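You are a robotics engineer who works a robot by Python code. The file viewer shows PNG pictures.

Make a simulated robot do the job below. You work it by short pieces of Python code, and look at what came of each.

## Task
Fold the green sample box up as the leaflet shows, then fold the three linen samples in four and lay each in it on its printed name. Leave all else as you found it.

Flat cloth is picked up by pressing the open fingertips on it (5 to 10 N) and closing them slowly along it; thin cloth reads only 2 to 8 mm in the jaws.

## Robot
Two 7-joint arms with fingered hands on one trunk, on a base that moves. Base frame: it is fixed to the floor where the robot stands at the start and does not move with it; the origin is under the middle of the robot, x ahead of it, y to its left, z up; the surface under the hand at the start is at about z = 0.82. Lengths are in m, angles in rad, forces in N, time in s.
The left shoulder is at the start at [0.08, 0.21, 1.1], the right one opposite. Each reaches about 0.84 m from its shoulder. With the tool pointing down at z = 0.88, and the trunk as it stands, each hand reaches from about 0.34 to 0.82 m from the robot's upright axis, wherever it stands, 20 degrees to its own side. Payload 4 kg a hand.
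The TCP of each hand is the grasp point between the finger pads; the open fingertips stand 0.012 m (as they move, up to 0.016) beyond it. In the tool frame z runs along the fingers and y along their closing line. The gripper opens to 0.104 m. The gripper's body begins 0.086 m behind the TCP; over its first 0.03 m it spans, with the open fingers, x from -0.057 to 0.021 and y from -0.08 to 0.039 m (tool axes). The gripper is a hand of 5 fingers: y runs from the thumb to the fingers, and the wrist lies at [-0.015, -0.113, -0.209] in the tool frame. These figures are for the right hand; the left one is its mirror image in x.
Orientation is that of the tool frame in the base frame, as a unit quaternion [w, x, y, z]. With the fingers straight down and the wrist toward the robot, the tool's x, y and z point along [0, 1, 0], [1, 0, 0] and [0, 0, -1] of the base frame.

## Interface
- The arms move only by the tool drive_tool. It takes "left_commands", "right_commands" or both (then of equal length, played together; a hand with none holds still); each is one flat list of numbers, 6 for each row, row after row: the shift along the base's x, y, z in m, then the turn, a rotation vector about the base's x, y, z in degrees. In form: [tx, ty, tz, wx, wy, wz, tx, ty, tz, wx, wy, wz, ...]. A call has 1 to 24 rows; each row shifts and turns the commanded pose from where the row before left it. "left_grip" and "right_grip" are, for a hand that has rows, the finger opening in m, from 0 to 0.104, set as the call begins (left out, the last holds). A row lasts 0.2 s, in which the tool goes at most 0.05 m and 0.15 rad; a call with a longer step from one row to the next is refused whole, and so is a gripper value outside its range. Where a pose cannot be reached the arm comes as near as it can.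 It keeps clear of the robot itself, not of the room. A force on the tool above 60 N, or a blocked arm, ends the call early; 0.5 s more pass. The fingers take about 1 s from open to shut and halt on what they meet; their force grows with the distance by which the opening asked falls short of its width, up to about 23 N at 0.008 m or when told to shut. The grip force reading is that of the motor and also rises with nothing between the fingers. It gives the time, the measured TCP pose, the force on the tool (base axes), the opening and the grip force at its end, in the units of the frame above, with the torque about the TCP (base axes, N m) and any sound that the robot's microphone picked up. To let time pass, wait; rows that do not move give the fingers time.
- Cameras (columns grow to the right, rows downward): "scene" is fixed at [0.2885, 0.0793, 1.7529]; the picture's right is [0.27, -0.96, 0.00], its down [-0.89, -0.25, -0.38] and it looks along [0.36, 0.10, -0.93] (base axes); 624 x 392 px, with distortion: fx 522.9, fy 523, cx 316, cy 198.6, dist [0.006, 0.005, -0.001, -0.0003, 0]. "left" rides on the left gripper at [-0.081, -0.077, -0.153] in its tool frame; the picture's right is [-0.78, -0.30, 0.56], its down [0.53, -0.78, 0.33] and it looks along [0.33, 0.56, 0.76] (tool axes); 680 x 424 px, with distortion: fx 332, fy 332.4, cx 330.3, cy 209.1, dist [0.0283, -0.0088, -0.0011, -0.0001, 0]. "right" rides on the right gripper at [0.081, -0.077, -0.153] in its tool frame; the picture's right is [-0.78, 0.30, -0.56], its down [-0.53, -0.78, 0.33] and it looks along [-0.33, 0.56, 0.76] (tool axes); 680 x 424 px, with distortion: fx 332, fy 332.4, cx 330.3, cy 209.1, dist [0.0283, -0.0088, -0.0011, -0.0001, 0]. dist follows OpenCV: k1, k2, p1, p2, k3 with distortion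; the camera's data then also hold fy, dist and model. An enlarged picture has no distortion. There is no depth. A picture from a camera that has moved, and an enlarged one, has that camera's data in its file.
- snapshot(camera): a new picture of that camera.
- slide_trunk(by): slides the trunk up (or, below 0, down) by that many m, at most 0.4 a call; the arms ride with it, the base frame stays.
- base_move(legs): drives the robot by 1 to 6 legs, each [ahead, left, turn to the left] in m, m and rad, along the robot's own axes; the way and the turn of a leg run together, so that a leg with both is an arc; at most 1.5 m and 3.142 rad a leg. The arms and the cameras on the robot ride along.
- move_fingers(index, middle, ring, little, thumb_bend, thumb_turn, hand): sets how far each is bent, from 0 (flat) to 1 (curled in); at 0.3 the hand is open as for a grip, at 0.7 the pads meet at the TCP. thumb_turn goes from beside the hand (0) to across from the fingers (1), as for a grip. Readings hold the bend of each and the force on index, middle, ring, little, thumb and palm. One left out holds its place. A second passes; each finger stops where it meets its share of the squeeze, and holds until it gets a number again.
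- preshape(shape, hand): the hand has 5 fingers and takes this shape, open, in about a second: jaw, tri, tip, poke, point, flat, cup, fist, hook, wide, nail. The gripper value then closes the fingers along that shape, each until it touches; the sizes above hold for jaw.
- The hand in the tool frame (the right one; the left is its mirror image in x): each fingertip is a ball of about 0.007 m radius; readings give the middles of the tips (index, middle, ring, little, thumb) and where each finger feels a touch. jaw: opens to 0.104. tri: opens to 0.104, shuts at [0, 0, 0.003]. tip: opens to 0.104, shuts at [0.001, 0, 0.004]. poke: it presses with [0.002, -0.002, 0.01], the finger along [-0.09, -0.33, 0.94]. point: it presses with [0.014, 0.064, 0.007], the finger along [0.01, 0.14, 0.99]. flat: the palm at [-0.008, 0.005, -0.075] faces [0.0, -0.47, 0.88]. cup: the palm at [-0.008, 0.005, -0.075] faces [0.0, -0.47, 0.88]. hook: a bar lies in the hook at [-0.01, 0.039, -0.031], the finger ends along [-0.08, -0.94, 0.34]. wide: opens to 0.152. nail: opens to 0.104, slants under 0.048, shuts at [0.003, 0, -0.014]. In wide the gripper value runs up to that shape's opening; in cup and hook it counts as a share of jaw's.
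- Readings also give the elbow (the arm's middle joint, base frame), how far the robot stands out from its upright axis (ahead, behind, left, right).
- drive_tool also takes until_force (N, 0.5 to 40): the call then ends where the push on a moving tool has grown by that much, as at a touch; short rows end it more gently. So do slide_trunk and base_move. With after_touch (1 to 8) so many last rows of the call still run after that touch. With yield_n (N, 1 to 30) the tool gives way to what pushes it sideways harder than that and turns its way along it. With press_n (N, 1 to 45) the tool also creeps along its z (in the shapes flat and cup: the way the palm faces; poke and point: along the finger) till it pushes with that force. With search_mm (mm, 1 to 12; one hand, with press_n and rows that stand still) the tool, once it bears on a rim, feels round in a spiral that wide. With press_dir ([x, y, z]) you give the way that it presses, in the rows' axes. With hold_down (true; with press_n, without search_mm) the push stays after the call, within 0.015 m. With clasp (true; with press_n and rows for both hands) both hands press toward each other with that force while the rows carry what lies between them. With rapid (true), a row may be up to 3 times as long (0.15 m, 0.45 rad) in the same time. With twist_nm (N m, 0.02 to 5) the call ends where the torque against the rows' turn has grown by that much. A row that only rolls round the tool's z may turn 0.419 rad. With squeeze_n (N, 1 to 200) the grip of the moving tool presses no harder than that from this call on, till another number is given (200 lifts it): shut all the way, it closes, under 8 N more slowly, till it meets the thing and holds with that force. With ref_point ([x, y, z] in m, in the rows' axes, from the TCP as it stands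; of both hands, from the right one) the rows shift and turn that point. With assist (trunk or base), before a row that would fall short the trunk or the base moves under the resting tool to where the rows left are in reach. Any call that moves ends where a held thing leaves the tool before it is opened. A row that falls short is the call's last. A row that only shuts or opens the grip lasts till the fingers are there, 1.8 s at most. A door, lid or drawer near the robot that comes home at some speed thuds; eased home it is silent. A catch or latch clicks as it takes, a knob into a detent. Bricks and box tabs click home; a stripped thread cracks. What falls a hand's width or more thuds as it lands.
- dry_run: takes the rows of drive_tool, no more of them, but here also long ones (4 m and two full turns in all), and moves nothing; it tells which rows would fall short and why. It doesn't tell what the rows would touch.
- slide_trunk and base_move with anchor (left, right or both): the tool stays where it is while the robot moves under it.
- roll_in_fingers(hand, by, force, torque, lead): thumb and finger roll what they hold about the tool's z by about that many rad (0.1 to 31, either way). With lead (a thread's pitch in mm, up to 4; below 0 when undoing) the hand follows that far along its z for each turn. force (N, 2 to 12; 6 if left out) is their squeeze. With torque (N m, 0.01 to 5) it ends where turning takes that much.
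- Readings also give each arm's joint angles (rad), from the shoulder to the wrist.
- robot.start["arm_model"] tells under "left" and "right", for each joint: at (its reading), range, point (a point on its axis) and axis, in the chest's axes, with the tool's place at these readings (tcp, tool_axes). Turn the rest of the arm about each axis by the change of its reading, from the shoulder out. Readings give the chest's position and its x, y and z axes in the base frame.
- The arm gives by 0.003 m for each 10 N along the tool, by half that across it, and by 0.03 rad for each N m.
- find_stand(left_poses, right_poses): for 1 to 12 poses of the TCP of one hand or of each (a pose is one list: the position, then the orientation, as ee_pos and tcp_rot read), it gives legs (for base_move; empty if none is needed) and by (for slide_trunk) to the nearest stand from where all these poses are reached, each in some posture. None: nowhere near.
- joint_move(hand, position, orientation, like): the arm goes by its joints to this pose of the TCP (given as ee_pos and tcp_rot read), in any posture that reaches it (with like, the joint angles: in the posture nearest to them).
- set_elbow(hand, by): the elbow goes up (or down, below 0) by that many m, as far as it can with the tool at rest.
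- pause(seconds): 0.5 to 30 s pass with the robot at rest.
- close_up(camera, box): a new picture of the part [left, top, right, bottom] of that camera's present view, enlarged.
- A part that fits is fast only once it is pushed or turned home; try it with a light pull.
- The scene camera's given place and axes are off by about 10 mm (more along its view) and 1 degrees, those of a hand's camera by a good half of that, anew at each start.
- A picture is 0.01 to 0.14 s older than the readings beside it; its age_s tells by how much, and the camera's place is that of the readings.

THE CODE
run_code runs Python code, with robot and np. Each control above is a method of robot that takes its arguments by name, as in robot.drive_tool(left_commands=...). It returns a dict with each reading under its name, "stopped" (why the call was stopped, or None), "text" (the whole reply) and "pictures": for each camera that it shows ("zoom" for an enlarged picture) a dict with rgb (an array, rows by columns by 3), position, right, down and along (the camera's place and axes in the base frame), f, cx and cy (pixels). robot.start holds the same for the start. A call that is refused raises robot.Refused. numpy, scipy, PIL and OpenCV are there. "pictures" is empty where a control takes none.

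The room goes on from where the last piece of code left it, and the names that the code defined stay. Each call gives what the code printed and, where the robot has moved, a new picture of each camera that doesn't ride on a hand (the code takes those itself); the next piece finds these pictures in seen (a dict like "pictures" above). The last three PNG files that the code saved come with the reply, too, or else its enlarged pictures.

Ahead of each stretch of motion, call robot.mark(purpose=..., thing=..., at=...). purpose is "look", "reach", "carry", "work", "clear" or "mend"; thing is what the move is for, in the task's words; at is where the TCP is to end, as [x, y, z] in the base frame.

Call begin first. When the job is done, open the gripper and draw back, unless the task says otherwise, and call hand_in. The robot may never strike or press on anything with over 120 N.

Request:
begin()

```text
The code runs in /workdir/runs/start0.
t: 0.0
left_ee_pos: [0.4427, 0.3717, 0.9832]
left_tcp_rot: [-0.001, 0.707, 0.707, -0.001]
left_ft_force: [0.2, 0.2, -0.5]
left_moment: [0.02, 0.03, 0.01]
left_gripper_width: 0.1037
left_grip_force: 0.1
left_shape: jaw
left_bend: [0.3, 0.3, 0.3, 0.3, 0.3, 0.97]
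left_finger forces: [0.1, 0.0, 0.0, 0.0, 0.0, 0.0]
left_fingertips: [[-0.0066, 0.0577, 0.0029], [0.0113, 0.0592, 0.0047], [0.0276, 0.0598, -0.0002], [0.0428, 0.0568, -0.019], [0.0004, -0.0585, 0.0016]]
left_joint angles: [1.007, 1.004, -0.466, 1.892, 0.852, -2.014, 0.075]
left_elbow: [0.2043, 0.4219, 0.9231]
right_ee_pos: [0.4513, -0.0497, 1.0114]
right_tcp_rot: [0.0, 0.707, 0.707, -0.001]
right_ft_force: [0.2, 0.9, 0.6]
right_moment: [0.03, 0.0, 0.02]
right_gripper_width: 0.1037
right_grip_force: 0.1
right_shape: jaw
right_bend: [0.3, 0.3, 0.3, 0.3, 0.3, 0.97]
right_finger forces: [0.0, 0.1, 0.0, 0.1, 0.0, 0.0]
right_fingertips: [[0.0059, 0.0576, 0.0036], [-0.0109, 0.0586, 0.004], [-0.0279, 0.0587, 0.0004], [-0.0433, 0.0565, -0.0189], [0.0001, -0.0587, 0.0023]]
right_joint angles: [-0.988, 1.134, 0.548, 1.897, -0.946, -2.012, -0.255]
right_elbow: [0.2156, 0.0173, 0.9565]
trunk travel left (down, up): [-0.475, 0.365]
robot x, y, heading: [-0.0004, 0.0007, 0.003]
stands out: [0.528, 0.27, 0.491, 0.298]
chest position: [0.0024, 0.0021, 1.0991]
chest axes: [[1.0, 0.0, -0.0023], [0.0, 1.0, -0.0015], [0.0023, 0.0015, 1.0]]
at 0 s; pictures: scene
```

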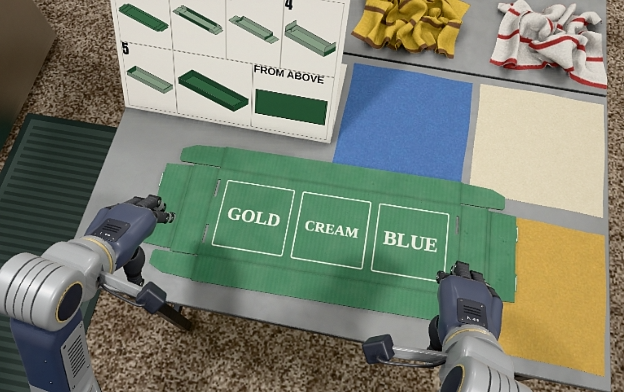

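```python
from PIL import Image
import os
def save(p, name):
    Image.fromarray(np.asarray(p['rgb']).astype(np.uint8)).save(name)
r = robot.close_up(camera='scene', box=[100,0,360,160])
print(r['pictures'].keys(), r['pictures']['zoom']['rgb'].shape)
save(r['pictures']['zoom'],'a.png')
l = robot.snapshot(camera='left'); save(l['pictures']['left'],'b.png')
rr = robot.snapshot(camera='right'); save(rr['pictures']['right'],'c.png')
print(robot.start.keys())
print(robot.start['arm_model'])
print({k:v for k,v in rr['pictures']['right'].items() if k!='rgb'})
print({k:v for k,v in robot.start['pictures']['scene'].items() if k!='rgb'})
print({k:v for k,v in r['pictures']['zoom'].items() if k!='rgb'})
```

```text
dict_keys(['zoom']) (388, 624, 3)
dict_keys(['stopped', 'text', 't', 'left_ee_pos', 'left_tcp_rot', 'left_ft_force', 'left_moment', 'left_gripper_width', 'left_grip_force', 'left_shape', 'left_bend', 'left_finger forces', 'left_fingertips', 'left_joint angles', 'left_elbow', 'right_ee_pos', 'right_tcp_rot', 'right_ft_force', 'right_moment', 'right_gripper_width', 'right_grip_force', 'right_shape', 'right_bend', 'right_finger forces', 'right_fingertips', 'right_joint angles', 'right_elbow', 'trunk travel left (down, up)', 'robot x, y, heading', 'stands out', 'chest position', 'chest axes', 'pictures', 'arm_model'])
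{'left': {'at': [1.00705, 1.00374, -0.46583, 1.89281, 0.85085, -2.01341, 0.0754], 'range': [[-1.8675, 1.8675], [-1.15192, 2.16421], [-2.56563, 2.56563], [0.03491, 2.56563], [-2.86234, 2.86234], [-2.00713, 2.00713], [-3.00197, 3.00197]], 'point': [[0.0774, 0.2082, 0.0706], [0.0775, 0.2083, 0.0006], [0.1182, 0.2725, -0.0476], [0.2004, 0.4191, -0.175], [0.2319, 0.3978, -0.0846], [0.3255, 0.3836, 0.0961], [0.3678, 0.3837, 0.0403]], 'axis': [[-0.0023, -0.0015, 1.0], [0.8452, -0.5344, 0.0011], [-0.452, -0.7137, 0.5351], [0.6271, -0.6808, -0.3784], [-0.4588, 0.0698, -0.8858], [-0.0598, -0.9971, -0.0476], [-0.6045, -0.0018, 0.7966]], 'slides': [False, False, False, False, False, False, False], 'tcp': [0.4396, 0.3691, -0.1128], 'tool_axes': [[-0.0002, 1.0, 0.0021], [1.0, 0.0002, 0.0034], [0.0034, 0.0021, -1.0]]}, 'right': {'at': [-0.98751, 1.13516, 0.54734, 1.89647, -0.94562, -2.01306, -0.25517], 'range': [[-1.8675, 1.8675], [-1.15192, 2.16421], [-2.56563, 2.56563], [0.03491, 2.56563], [-2.86234, 2.86234], [-2.00713, 2.00713], [-3.00197, 3.00197]], 'point': [[0.0774, -0.2118, 0.0699], [0.0775, -0.2117, -0.0001], [0.1225, -0.1435, -0.0378], [0.215, 0.0152, -0.1415], [0.2435, -0.0213, -0.0551], [0.3328, -0.0682, 0.1222], [0.3751, -0.0681, 0.0665]], 'axis': [[0.0023, 0.0015, -1.0], [0.8347, -0.5508, 0.001], [0.5003, 0.7573, -0.4197], [0.5928, -0.6529, -0.4715], [0.4378, -0.23, 0.8691], [-0.2011, -0.9673, -0.1547], [0.6045, 0.0018, -0.7966]], 'slides': [False, False, False, False, False, False, False], 'tcp': [0.447, -0.0527, -0.0866], 'tool_axes': [[-0.0001, 1.0, 0.0022], [1.0, 0.0, 0.0034], [0.0034, 0.0022, -1.0]]}}
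{'position': array([0.3758, 0.0313, 1.1631]), 'right': array([ 0.2959, -0.7754,  0.558 ]), 'down': array([-0.7771, -0.5351, -0.3315]), 'along': array([ 0.5556, -0.3354, -0.7608]), 'f': 332.0, 'cx': 330.3, 'cy': 209.1, 'fy': 332.4, 'dist': array([ 0.0283, -0.0088, -0.0011, -0.0001,  0.    ]), 'model': 'radial', 'age_s': 0.029}
{'position': array([0.2885, 0.0793, 1.7529]), 'right': array([ 0.2678, -0.9635,  0.    ]), 'down': array([-0.8923, -0.248 , -0.3773]), 'along': array([ 0.3635,  0.1011, -0.9261]), 'f': 522.9, 'cx': 316.0, 'cy': 198.6, 'fy': 523.0, 'dist': array([ 0.006 ,  0.005 , -0.001 , -0.0003,  0.    ]), 'model': 'radial', 'age_s': 0.098}
{'position': array([0.2885, 0.0793, 1.7529]), 'right': array([ 0.2678, -0.9635,  0.    ]), 'down': array([-0.8923, -0.248 , -0.3773]), 'along': array([ 0.3635,  0.1011, -0.9261]), 'f': 1256.8, 'cx': 518.2, 'cy': 476.7, 'age_s': 0.098}
at 0 s; pictures: a.png, b.png, c.png
```

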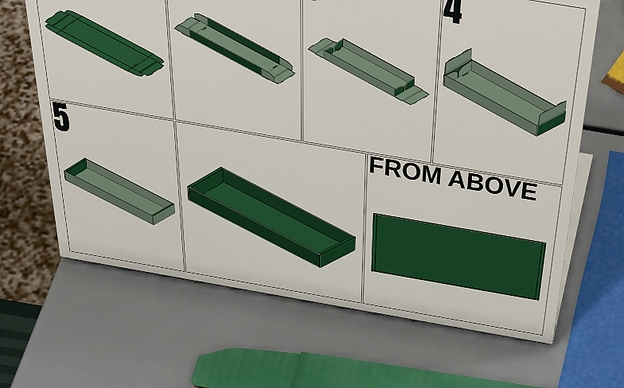

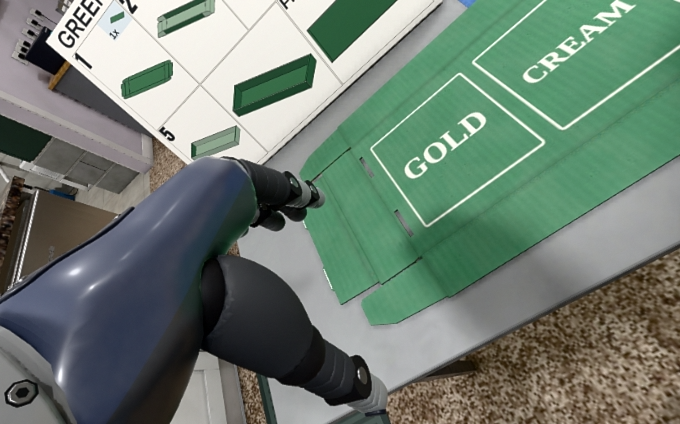

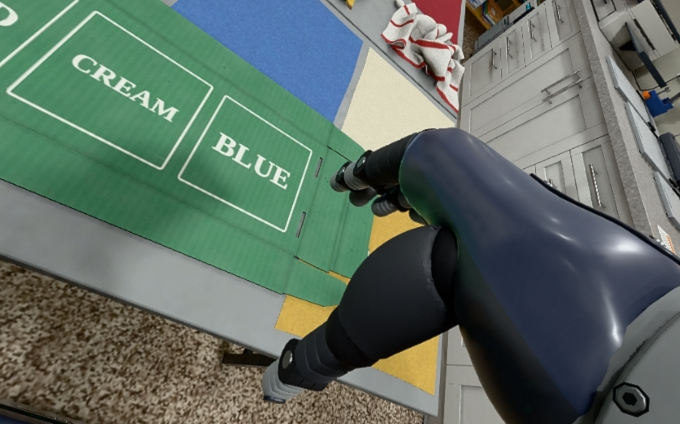

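```python
def zoom(cam, box, name):
    r = robot.close_up(camera=cam, box=box)
    p = r['pictures']['zoom']; save(p,name); return p
zoom('scene',[112,0,228,70],'a.png')
zoom('scene',[222,0,345,75],'b.png')
zoom('scene',[118,50,255,135],'c.png')
```

```text
at 0 s; pictures: a.png, b.png, c.png
```

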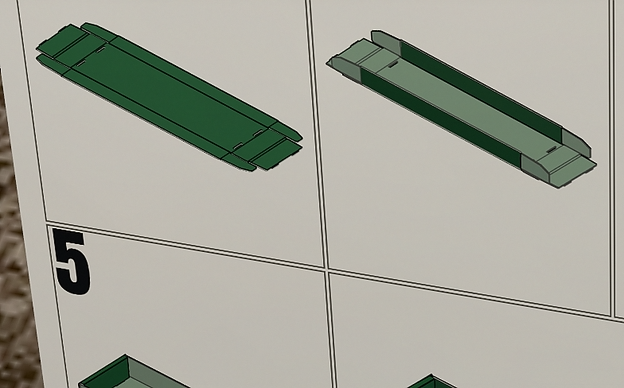

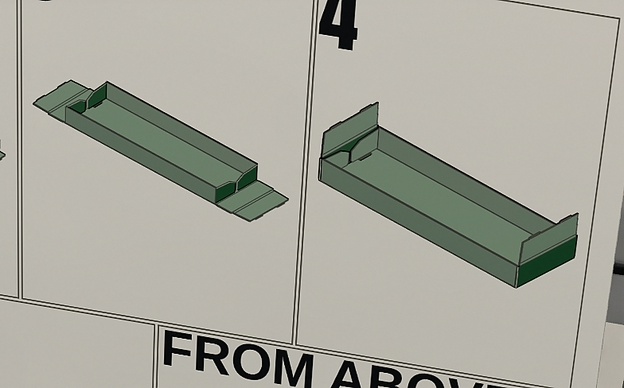

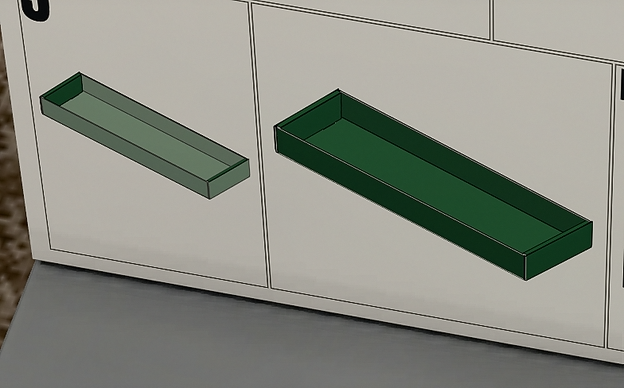

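```python
zoom('left',[40,0,280,150],'a.png')
zoom('left',[280,130,460,340],'b.png')
zoom('right',[250,110,410,320],'c.png')
```

```text
at 0 s; pictures: a.png, b.png, c.png
```

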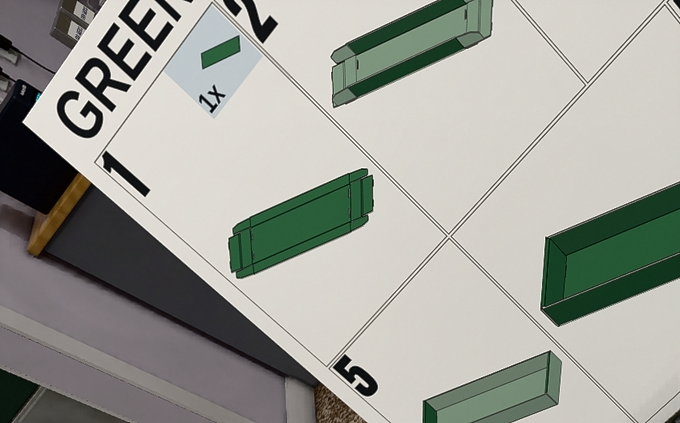

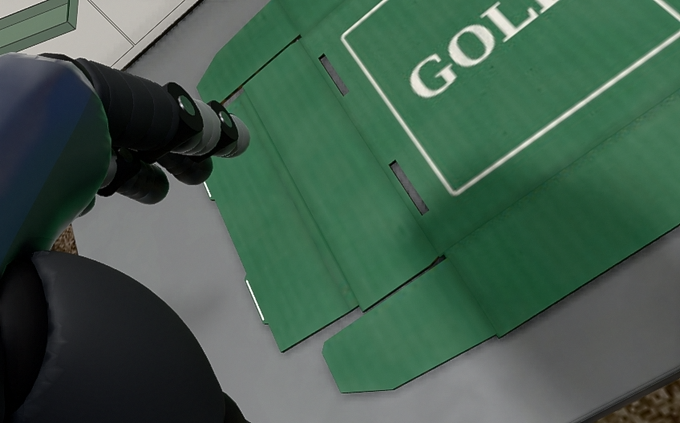

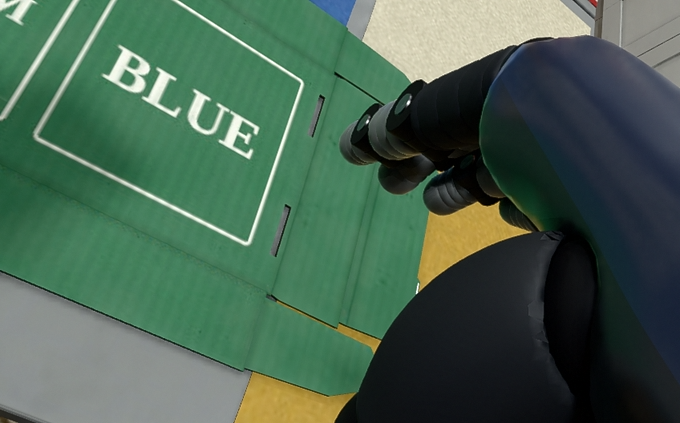

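```python
import cv2
from PIL import ImageDraw
def proj(p, P):
    P=np.asarray(P,float); d=P-np.asarray(p['position'])
    x=d@np.asarray(p['right']); y=d@np.asarray(p['down']); z=d@np.asarray(p['along'])
    a=x/z; b=y/z
    if p.get('dist') is not None:
        k1,k2,p1,p2,k3=p['dist']; r2=a*a+b*b
        rad=1+k1*r2+k2*r2*r2+k3*r2**3
        a,b=a*rad+2*p1*a*b+p2*(r2+2*a*a), b*rad+p1*(r2+2*b*b)+2*p2*a*b
    u=p['f']*a+p['cx']; v=p.get('fy',p['f'])*b+p['cy']
    u=np.where(z>0.01,u,-1e4)
    return np.stack([u,v],-1)
def ray(p,u,v):
    a=(u-p['cx'])/p['f']; b=(v-p['cy'])/p.get('fy',p['f'])
    if p.get('dist') is not None:
        k1,k2,p1,p2,k3=p['dist']; a0,b0=a,b
        for _ in range(20):
            r2=a*a+b*b; rad=1+k1*r2+k2*r2*r2+k3*r2**3
            a=(a0-(2*p1*a*b+p2*(r2+2*a*a)))/rad; b=(b0-(p1*(r2+2*b*b)+2*p2*a*b))/rad
    d=a*np.asarray(p['right'])+b*np.asarray(p['down'])+np.asarray(p['along'])
    return d/np.linalg.norm(d)
def unproj(p,u,v,z=0.82):
    d=ray(p,u,v); o=np.asarray(p['position']); return o+d*(z-o[2])/d[2]
def ortho(p,xr,yr,z=0.82,res=0.001,grid=0.05,name=None):
    xs=np.arange(xr[1],xr[0],-res); ys=np.arange(yr[1],yr[0],-res)
    Y,X=np.meshgrid(ys,xs); P=np.stack([X,Y,np.full_like(X,z)],-1)
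    uv=proj(p,P).astype(np.float32)
    im=cv2.remap(np.asarray(p['rgb']).astype(np.uint8),uv[...,0],uv[...,1],cv2.INTER_CUBIC)
    im=Image.fromarray(im)
    if grid:
        d=ImageDraw.Draw(im,'RGBA')
        for x in np.arange(np.ceil(xr[0]/grid)*grid,xr[1],grid):
            r=(xr[1]-x)/res; d.line([(0,r),(im.width,r)],fill=(255,0,255,70)); d.text((1,r),'%.2f'%x,fill=(255,255,0,255))
        for y in np.arange(np.ceil(yr[0]/grid)*grid,yr[1],grid):
            c=(yr[1]-y)/res; d.line([(c,0),(c,im.height)],fill=(255,0,255,70)); d.text((c+1,1),'%.2f'%y,fill=(255,255,0,255))
    if name: im.save(name)
    return im
S0=robot.snapshot(camera='scene')['pictures']['scene']; L0=l['pictures']['left']; R0=rr['pictures']['right']
ortho(S0,(0.25,1.05),(-0.45,0.65),name='a.png')
ortho(L0,(0.25,1.05),(-0.45,0.65),name='b.png')
ortho(R0,(0.25,1.05),(-0.45,0.65),name='c.png')
```

```text
at 0 s; pictures: a.png, b.png, c.png
```

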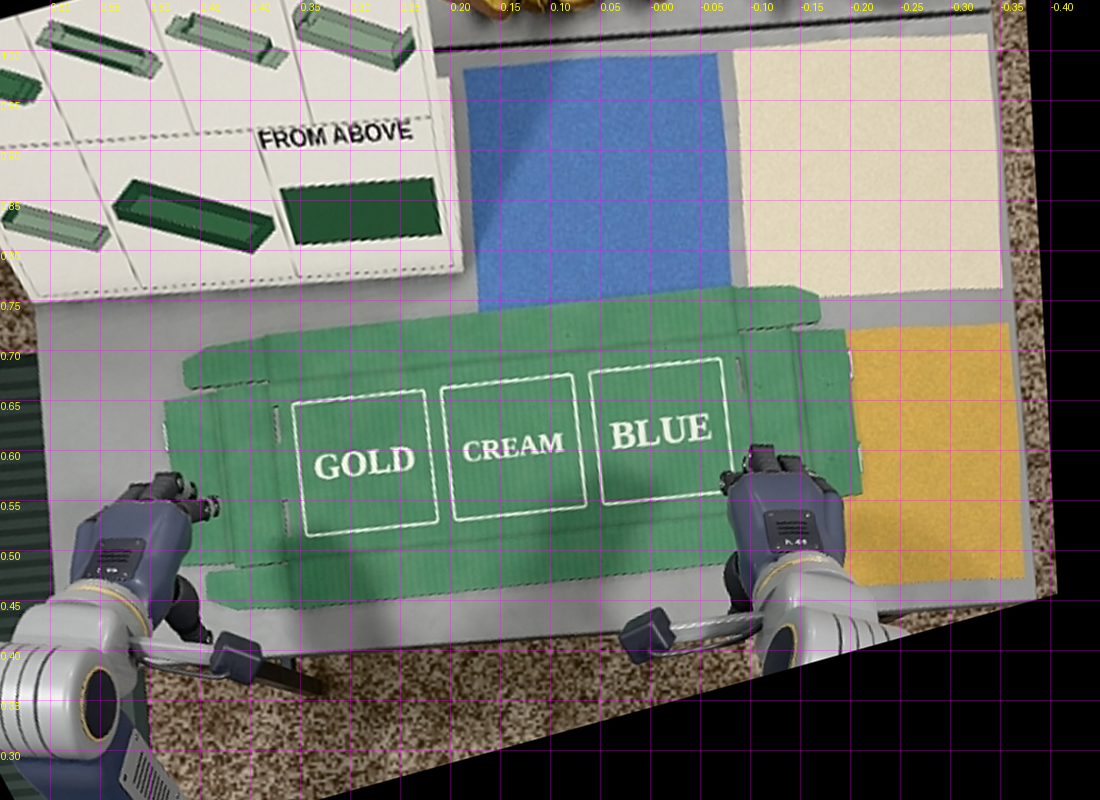

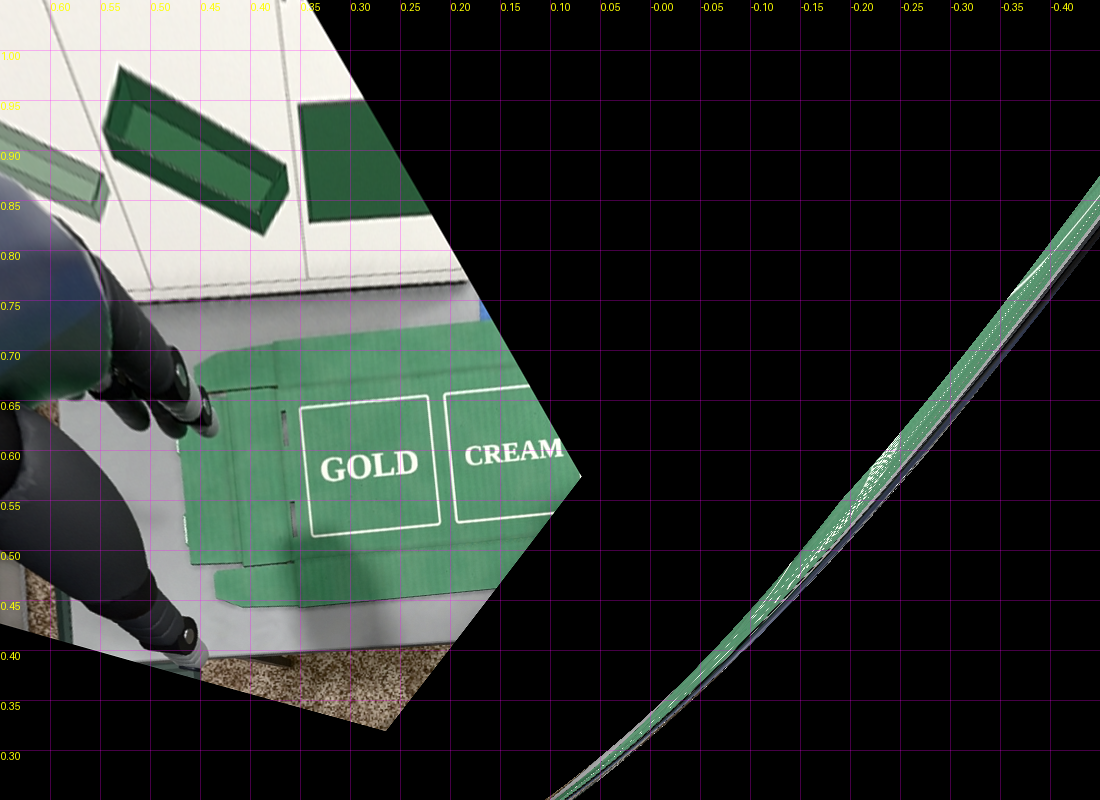

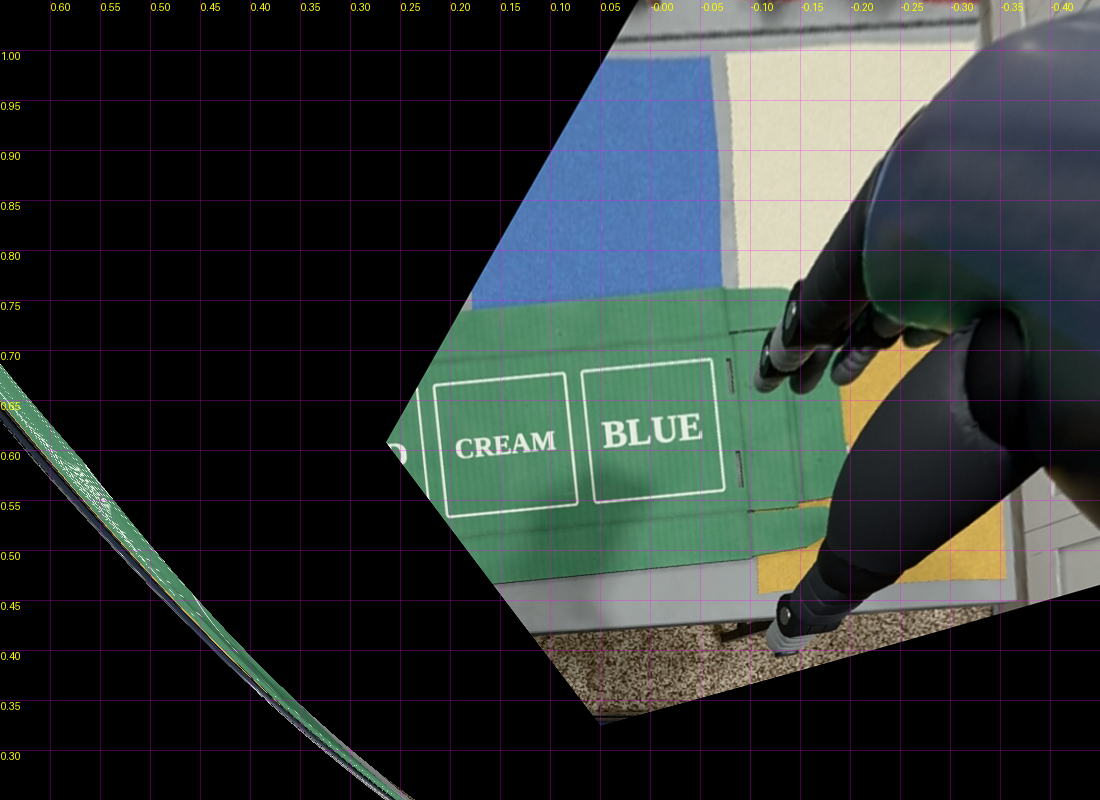

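```python
Z1=zoom('scene',[135,135,255,215],'a.png')
Z2=zoom('scene',[430,170,540,250],'b.png')
Z3=zoom('left',[340,240,480,330],'c.png')
```

```text
at 0 s; pictures: a.png, b.png, c.png
```

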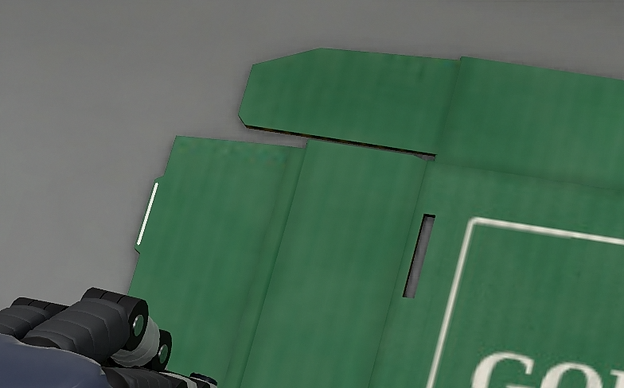

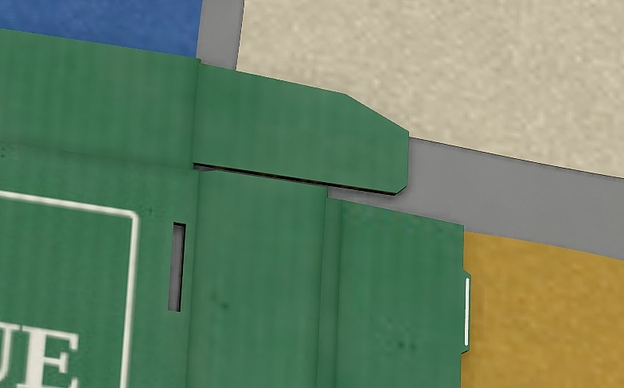

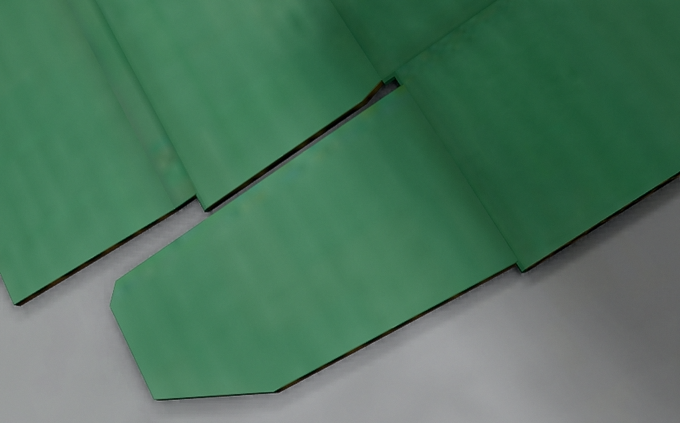

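```python
Z4=zoom('left',[295,240,395,320],'a.png')
Z5=zoom('right',[240,240,370,330],'b.png')
Z6=zoom('left',[290,110,420,200],'c.png')
```

```text
at 0 s; pictures: a.png, b.png, c.png
```

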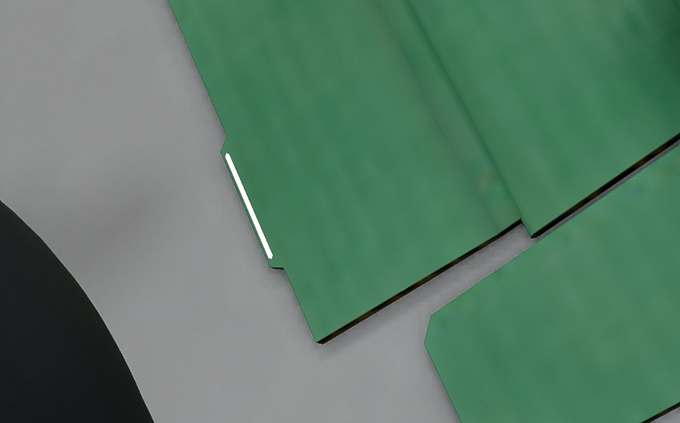

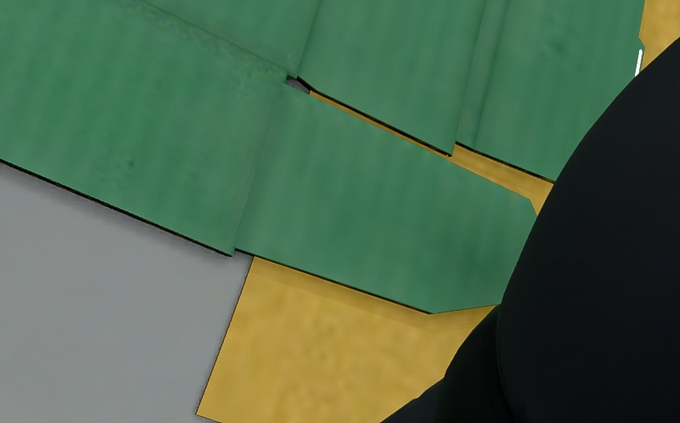

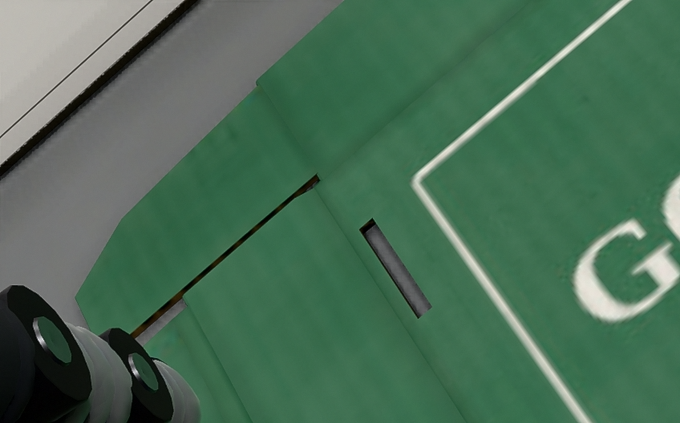

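```python
SIZE={'scene':(624,392),'left':(680,424),'right':(680,424)}
def mosaic(cam, box=None, k=4):
    W,H=SIZE[cam]
    if box is None: box=[0,0,W,H]
    tw,th=W/k,H/k
    nx=int(np.ceil((box[2]-box[0])/(tw*0.92))); ny=int(np.ceil((box[3]-box[1])/(th*0.92)))
    xs=np.linspace(box[0],max(box[0],box[2]-tw),nx); ys=np.linspace(box[1],max(box[1],box[3]-th),ny)
    tiles=[]
    for y in ys:
        for x in xs:
            x0=min(x,W-tw); y0=min(y,H-th)
            tiles.append(robot.close_up(camera=cam,box=[int(x0),int(y0),int(x0+tw),int(y0+th)])['pictures']['zoom'])
    f=tiles[0]['f']
    lo=np.min([[-t['cx']/t['f'],-t['cy']/t['f']] for t in tiles],0)
    hi=np.max([[(t['rgb'].shape[1]-t['cx'])/t['f'],(t['rgb'].shape[0]-t['cy'])/t['f']] for t in tiles],0)
    w,h=np.ceil((hi-lo)*f).astype(int); cx,cy=-lo*f
    out=np.zeros((h,w,3),np.uint8)
    for t in tiles:
        s=f/t['f']; M=np.array([[s,0,cx-s*t['cx']],[0,s,cy-s*t['cy']]])
        im=cv2.warpAffine(np.asarray(t['rgb']).astype(np.uint8),M,(w,h),flags=cv2.INTER_LINEAR)
        m=cv2.warpAffine(np.full(t['rgb'].shape[:2],255,np.uint8),M,(w,h),flags=cv2.INTER_LINEAR)==255
        out[m]=im[m]
    p={kk:np.asarray(tiles[0][kk]) for kk in ('position','right','down','along')}
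    p.update(rgb=out,f=f,cx=cx,cy=cy,cam=cam); return p
import time
t0=time.time()
MS0=mosaic('scene',[90,30,624,392]); ML0=mosaic('left',[280,0,680,340]); MR0=mosaic('right',[0,0,460,400])
print(time.time()-t0, MS0['rgb'].shape, ML0['rgb'].shape, MR0['rgb'].shape)
save(MS0,'a.png'); save(ML0,'b.png'); save(MR0,'c.png')
```

```text
53.91630458831787 (1435, 2123, 3) (1357, 1587, 3) (1600, 1837, 3)
at 0 s; pictures: b.png, c.png
```

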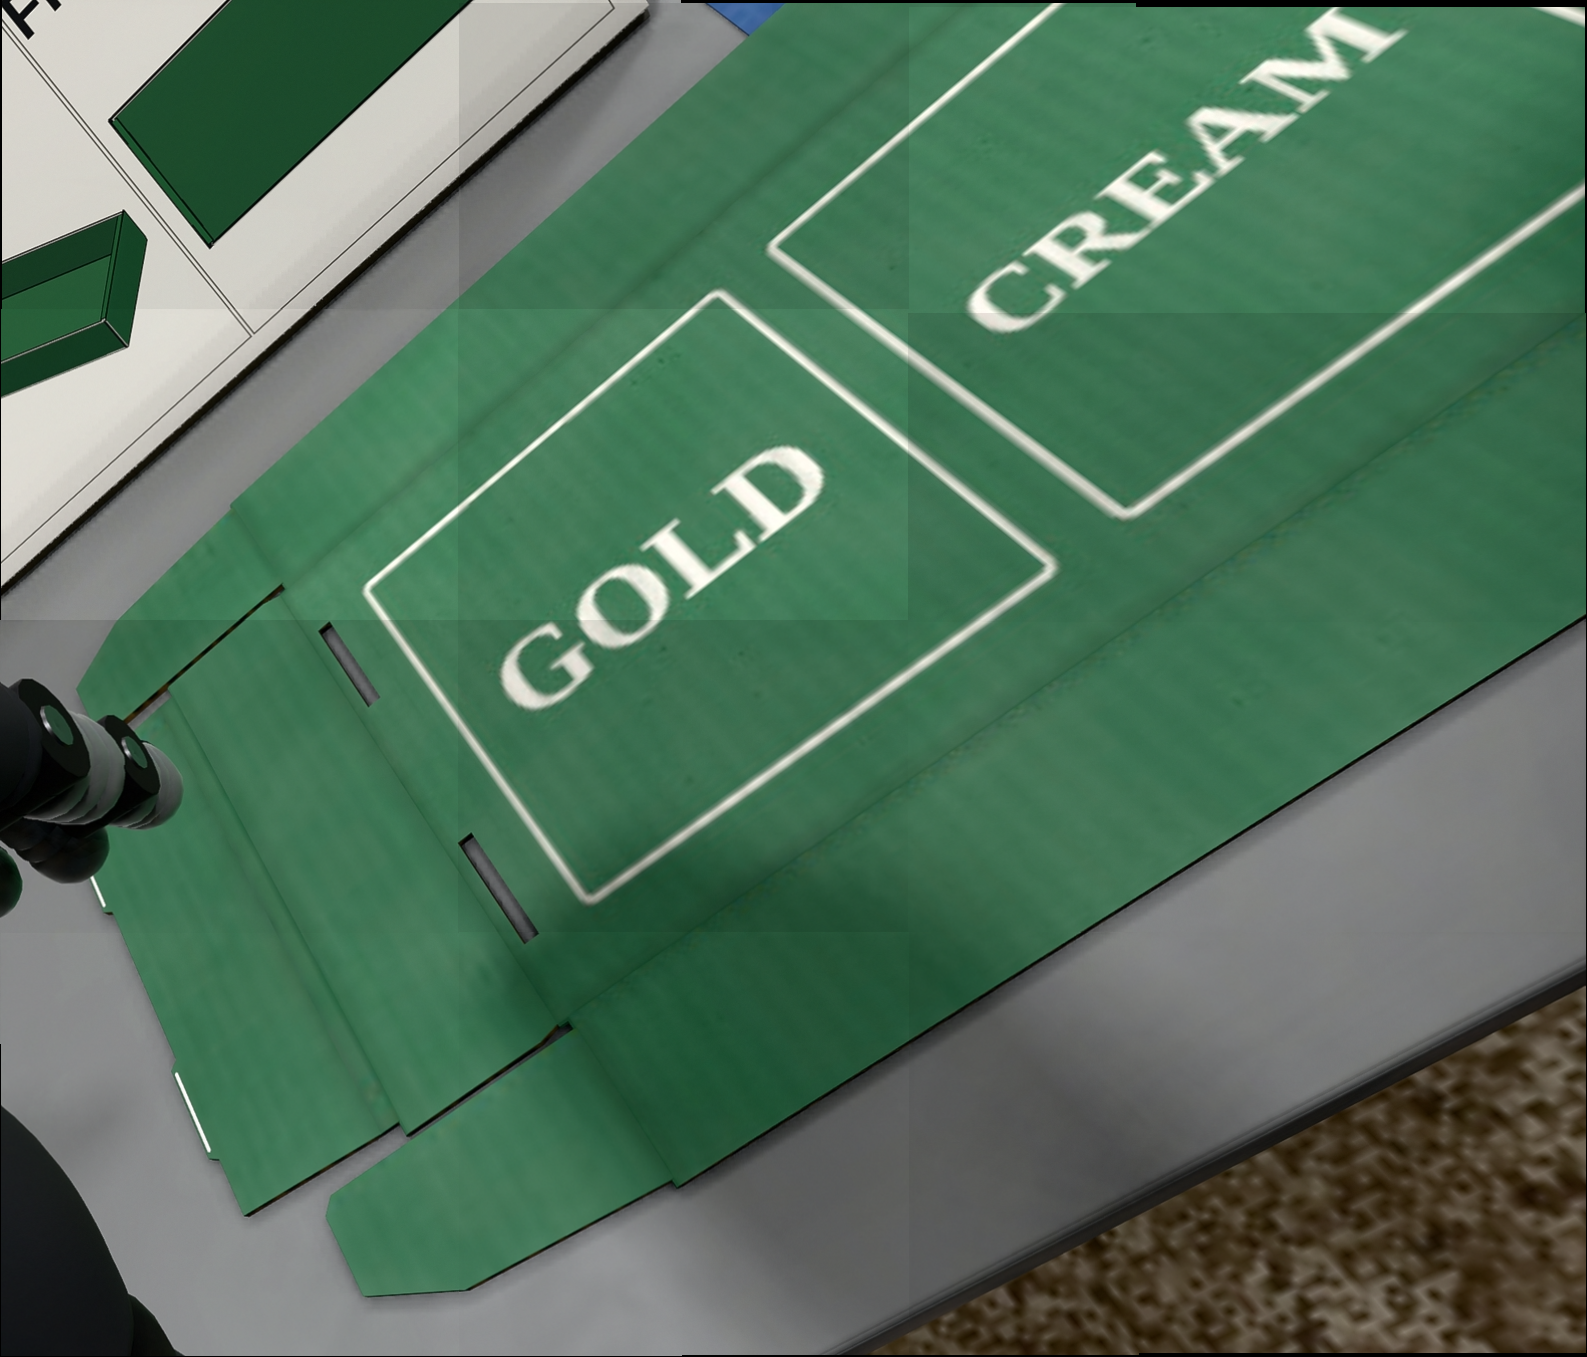

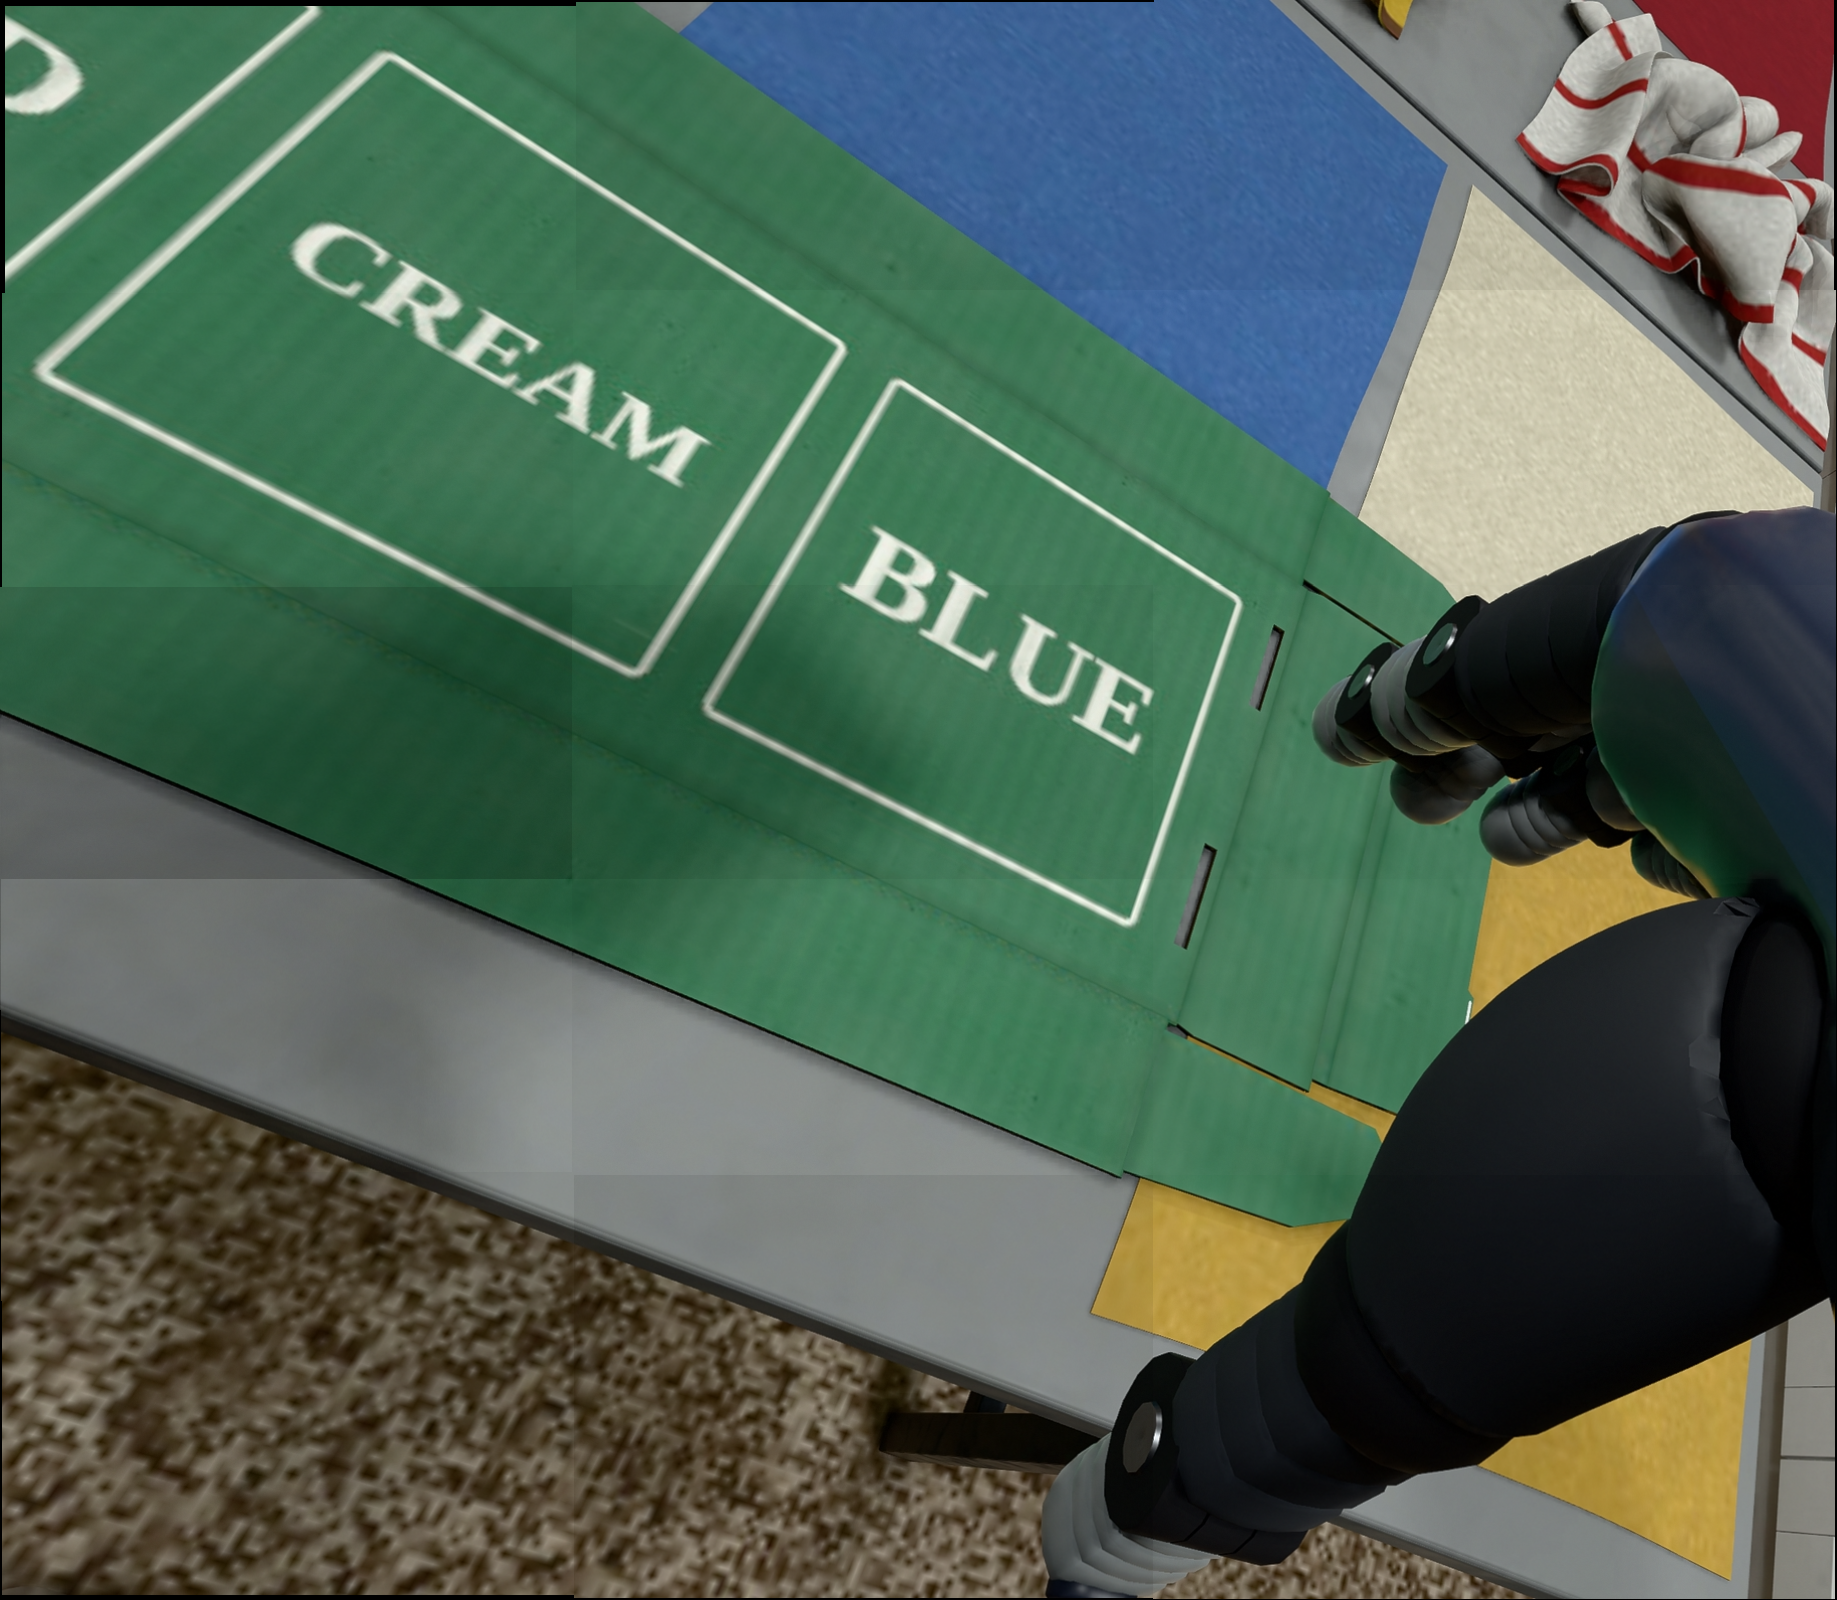

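```python
def crop(p,box,name,scale=1):
    im=Image.fromarray(np.asarray(p['rgb']).astype(np.uint8)).crop(box)
    if scale!=1: im=im.resize((int(im.width*scale),int(im.height*scale)),Image.LANCZOS)
    im.save(name)
crop(MS0,(150,400,1000,1100),'a.png')
crop(MS0,(950,550,1800,1250),'b.png')
```

```text
at 0 s; pictures: a.png, b.png
```

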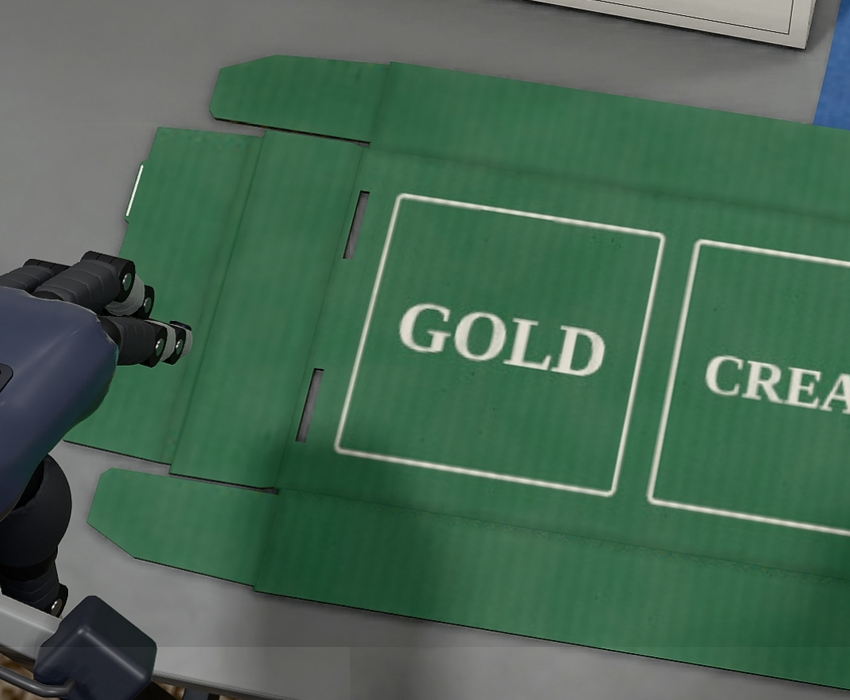

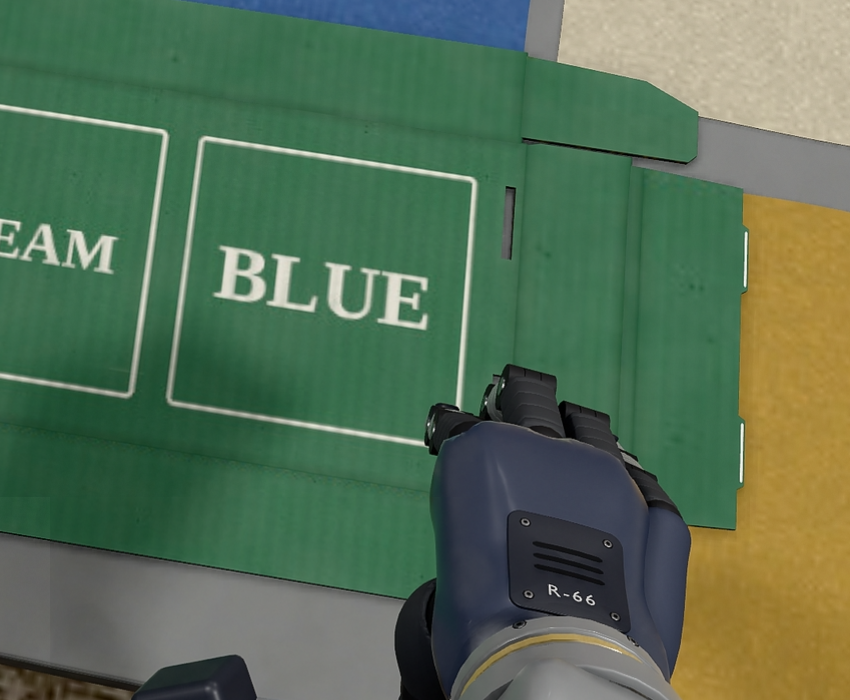

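```python
from scipy.optimize import least_squares
from scipy.spatial.transform import Rotation as Rot
from scipy import ndimage as ndi
def whiteline(p,a,b,w=10,t0=0.08,t1=0.92):
    g=np.asarray(p['rgb'])[...,0].astype(float); a=np.array(a,float); b=np.array(b,float)
    d=(b-a)/np.linalg.norm(b-a); n=np.array([-d[1],d[0]]); pts=[]
    s=np.arange(-w,w+.1,.5)
    for t in np.linspace(t0,t1,40):
        c=a+(b-a)*t; q=c[None]+s[:,None]*n
        v=ndi.map_coordinates(g,[q[:,1],q[:,0]],order=1); v=v-(v.min()+v.max())/2; v=np.clip(v,0,None)
        if v.max()>30: pts.append(c+n*(v@s)/v.sum())
    pts=np.array(pts); m=pts.mean(0); u=np.linalg.svd(pts-m)[2][0]; return m,u
def inter(l1,l2):
    t=np.linalg.solve(np.array([l1[1],-l2[1]]).T,l2[0]-l1[0]); return l1[0]+t[0]*l1[1]
def refsq(p,c,w=10):
    L=[whiteline(p,c[i],c[(i+1)%4],w) for i in range(4)]
    return np.array([inter(L[i-1],L[i]) for i in range(4)])
A=np.array([150,400]);B=np.array([950,550])
sG=refsq(MS0,[A+(400,196),A+(663,235),A+(613,494),A+(336,450)])
sC=refsq(MS0,[A+(698,242),B+(167,131),B+(131,396),A+(649,500)])
lG=refsq(ML0,[(366,590),(718,291),(1053,568),(590,901)],14)
rC=refsq(MR0,[(386,55),(844,348),(638,675),(40,372)],14)
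rB=refsq(MR0,[(897,381),(1241,603),(1132,923),(707,710)],14)
Lb=[whiteline(MS0,B+(202,138),B+(475,179)),whiteline(MS0,B+(475,179),B+(460,400)),whiteline(MS0,B+(420,442),B+(169,402)),whiteline(MS0,B+(169,402),B+(202,138))]
sB=np.array([inter(Lb[i-1],Lb[i]) for i in range(4)])
l1=whiteline(ML0,(771,248),(1127,516),14)
lC=np.array([inter(l1,whiteline(ML0,(771,248),(1050,10),14)),inter(l1,whiteline(ML0,(1127,516),(1580,190),14))])
def adj(p,x):
    q=dict(p); R=Rot.from_rotvec(x[3:6]).as_matrix()
    q['position']=np.asarray(p['position'])+x[:3]
    for k in('right','down','along'): q[k]=R@np.asarray(p[k])
    return q
def sq(par,i):
    cx,cy,z,th,a,b,pitch,rx,ry=par
    R=Rot.from_euler('ZYX',[th,ry,rx]).as_matrix()
    loc=np.array([[a,b,0],[a,-b,0],[-a,-b,0],[-a,b,0]])/2+[0,(1-i)*pitch,0]
    return loc@R.T+[cx,cy,z]
def res(x):
    s,l_,r_=adj(MS0,x[0:6]),adj(ML0,x[6:12]),adj(MR0,x[12:18]); par=x[18:]
    e=[proj(s,sq(par,0))-sG,proj(s,sq(par,1))-sC,proj(s,sq(par,2))-sB,proj(l_,sq(par,0))-lG,proj(l_,sq(par,1))[[0,3]]-lC,proj(r_,sq(par,1))-rC,proj(r_,sq(par,2))-rB]
    e=np.concatenate([k.ravel() for k in e])/0.5
    pr=np.r_[x[0:3]/0.008,x[3:6]/0.012,x[6:9]/0.004,x[9:12]/0.007,x[12:15]/0.004,x[15:18]/0.007,(par[2]-0.823)/0.005,par[7:9]/0.002]
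    return np.r_[e,pr]
x0=np.r_[np.zeros(18),0.6,0.14,0.823,0.1,0.132,0.132,0.148,0,0]
sol=least_squares(res,x0); X=sol.x
np.set_printoptions(precision=4,suppress=True,linewidth=150)
print(X[:6],X[6:12],X[12:18],X[18:],np.abs(sol.fun[:52]).max()*0.5)
cS,cL,cR=adj(MS0,X[0:6]),adj(ML0,X[6:12]),adj(MR0,X[12:18])
def tri(obs):
    Am=np.zeros((3,3));bm=np.zeros(3); rs=[]
    for p,uv in obs:
        d=ray(p,*uv); M=np.eye(3)-np.outer(d,d); Am+=M; bm+=M@p['position']; rs.append((M,p['position']))
    P=np.linalg.solve(Am,bm); return P,max(np.linalg.norm(M@(P-o)) for M,o in rs)
par=X[18:]; RB=Rot.from_euler('z',par[3]).as_matrix(); CB=par[:3].copy()
tob=lambda P:(np.asarray(P)-CB)@RB
for n,s_,o,uv in [('nl ear a',A+(111,467),cL,(330,1197)),('nl ear b',A+(101,473),cL,(326,1217)),('nl ear c',A+(87,521),cL,(365,1295)),('nl ear d',A+(134,557),cL,(467,1289)),('near wall l',A+(254,591),cL,(679,1186)),
  ('fl ear d',A+(277,55),cL,(118,620)),('fl ear c',A+(220,69),cL,(77,690)),('far wall l',A+(391,62),cL,(231,504)),('outer near',A+(170,473),cL,(408,1134)),('outer far',A+(266,130),cL,(166,689)),('inner near',A+(64,441),cL,(246,1215)),
  ('slot',A+(314,368),cL,(459,844)),('far wall r',B+(528,54),cR,(1330,493)),('fr ear d',B+(648,82),cR,(1443,582)),('slot r',B+(516,187),cR,(1284,630))]:
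    P,e=tri([(cS,s_),(o,uv)]); print(n,P,tob(P),round(e*1000,2))
```

```text
[ 0.0005  0.006  -0.0105 -0.0024 -0.0032 -0.0071] [-0.0001  0.0029  0.0047  0.0013 -0.0036  0.003 ] [-0.     -0.0044  0.0002 -0.0067  0.0035 -0.0002] [ 0.6037  0.1372  0.8195  0.0999  0.1317  0.1306  0.1477  0.0005 -0.0001] 0.16579843751878798
nl ear a [0.4827 0.4412 0.8159] [-0.0901  0.3145 -0.0036] 0.03
nl ear b [0.4794 0.4457 0.8129] [-0.0929  0.3193 -0.0065] 0.02
nl ear c [0.4566 0.4436 0.8117] [-0.1158  0.3195 -0.0078] 0.2
nl ear d [0.4451 0.414  0.8187] [-0.1302  0.2912 -0.0008] 0.11
near wall l [0.4444 0.3555 0.8204] [-0.1368  0.2331  0.0009] 0.09
fl ear d [0.7049 0.4396 0.819 ] [ 0.1308  0.2908 -0.0005] 0.28
fl ear c [0.6905 0.4649 0.8178] [ 0.119   0.3175 -0.0017] 0.21
far wall l [0.716  0.3832 0.8191] [ 0.1363  0.2336 -0.0004] 0.19
outer near [0.4865 0.4125 0.8188] [-0.0891  0.2857 -0.0006] 0.09
outer far [0.6641 0.4312 0.8188] [ 0.0894  0.2865 -0.0007] 0.32
inner near [0.4879 0.465  0.8203] [-0.0825  0.3378  0.0008] 0.13
slot [0.5527 0.3659 0.8181] [-0.028   0.2327 -0.0014] 0.18
far wall r [ 0.7615 -0.0819  0.8201] [ 0.1352 -0.2338  0.0006] 0.38
fr ear d [ 0.7619 -0.14    0.8207] [ 0.1298 -0.2915  0.0012] 0.78
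slot r [ 0.6919 -0.0877  0.819 ] [ 0.0653 -0.2326 -0.0004] 0.23
at 0 s; pictures: none, as the robot has not moved
```

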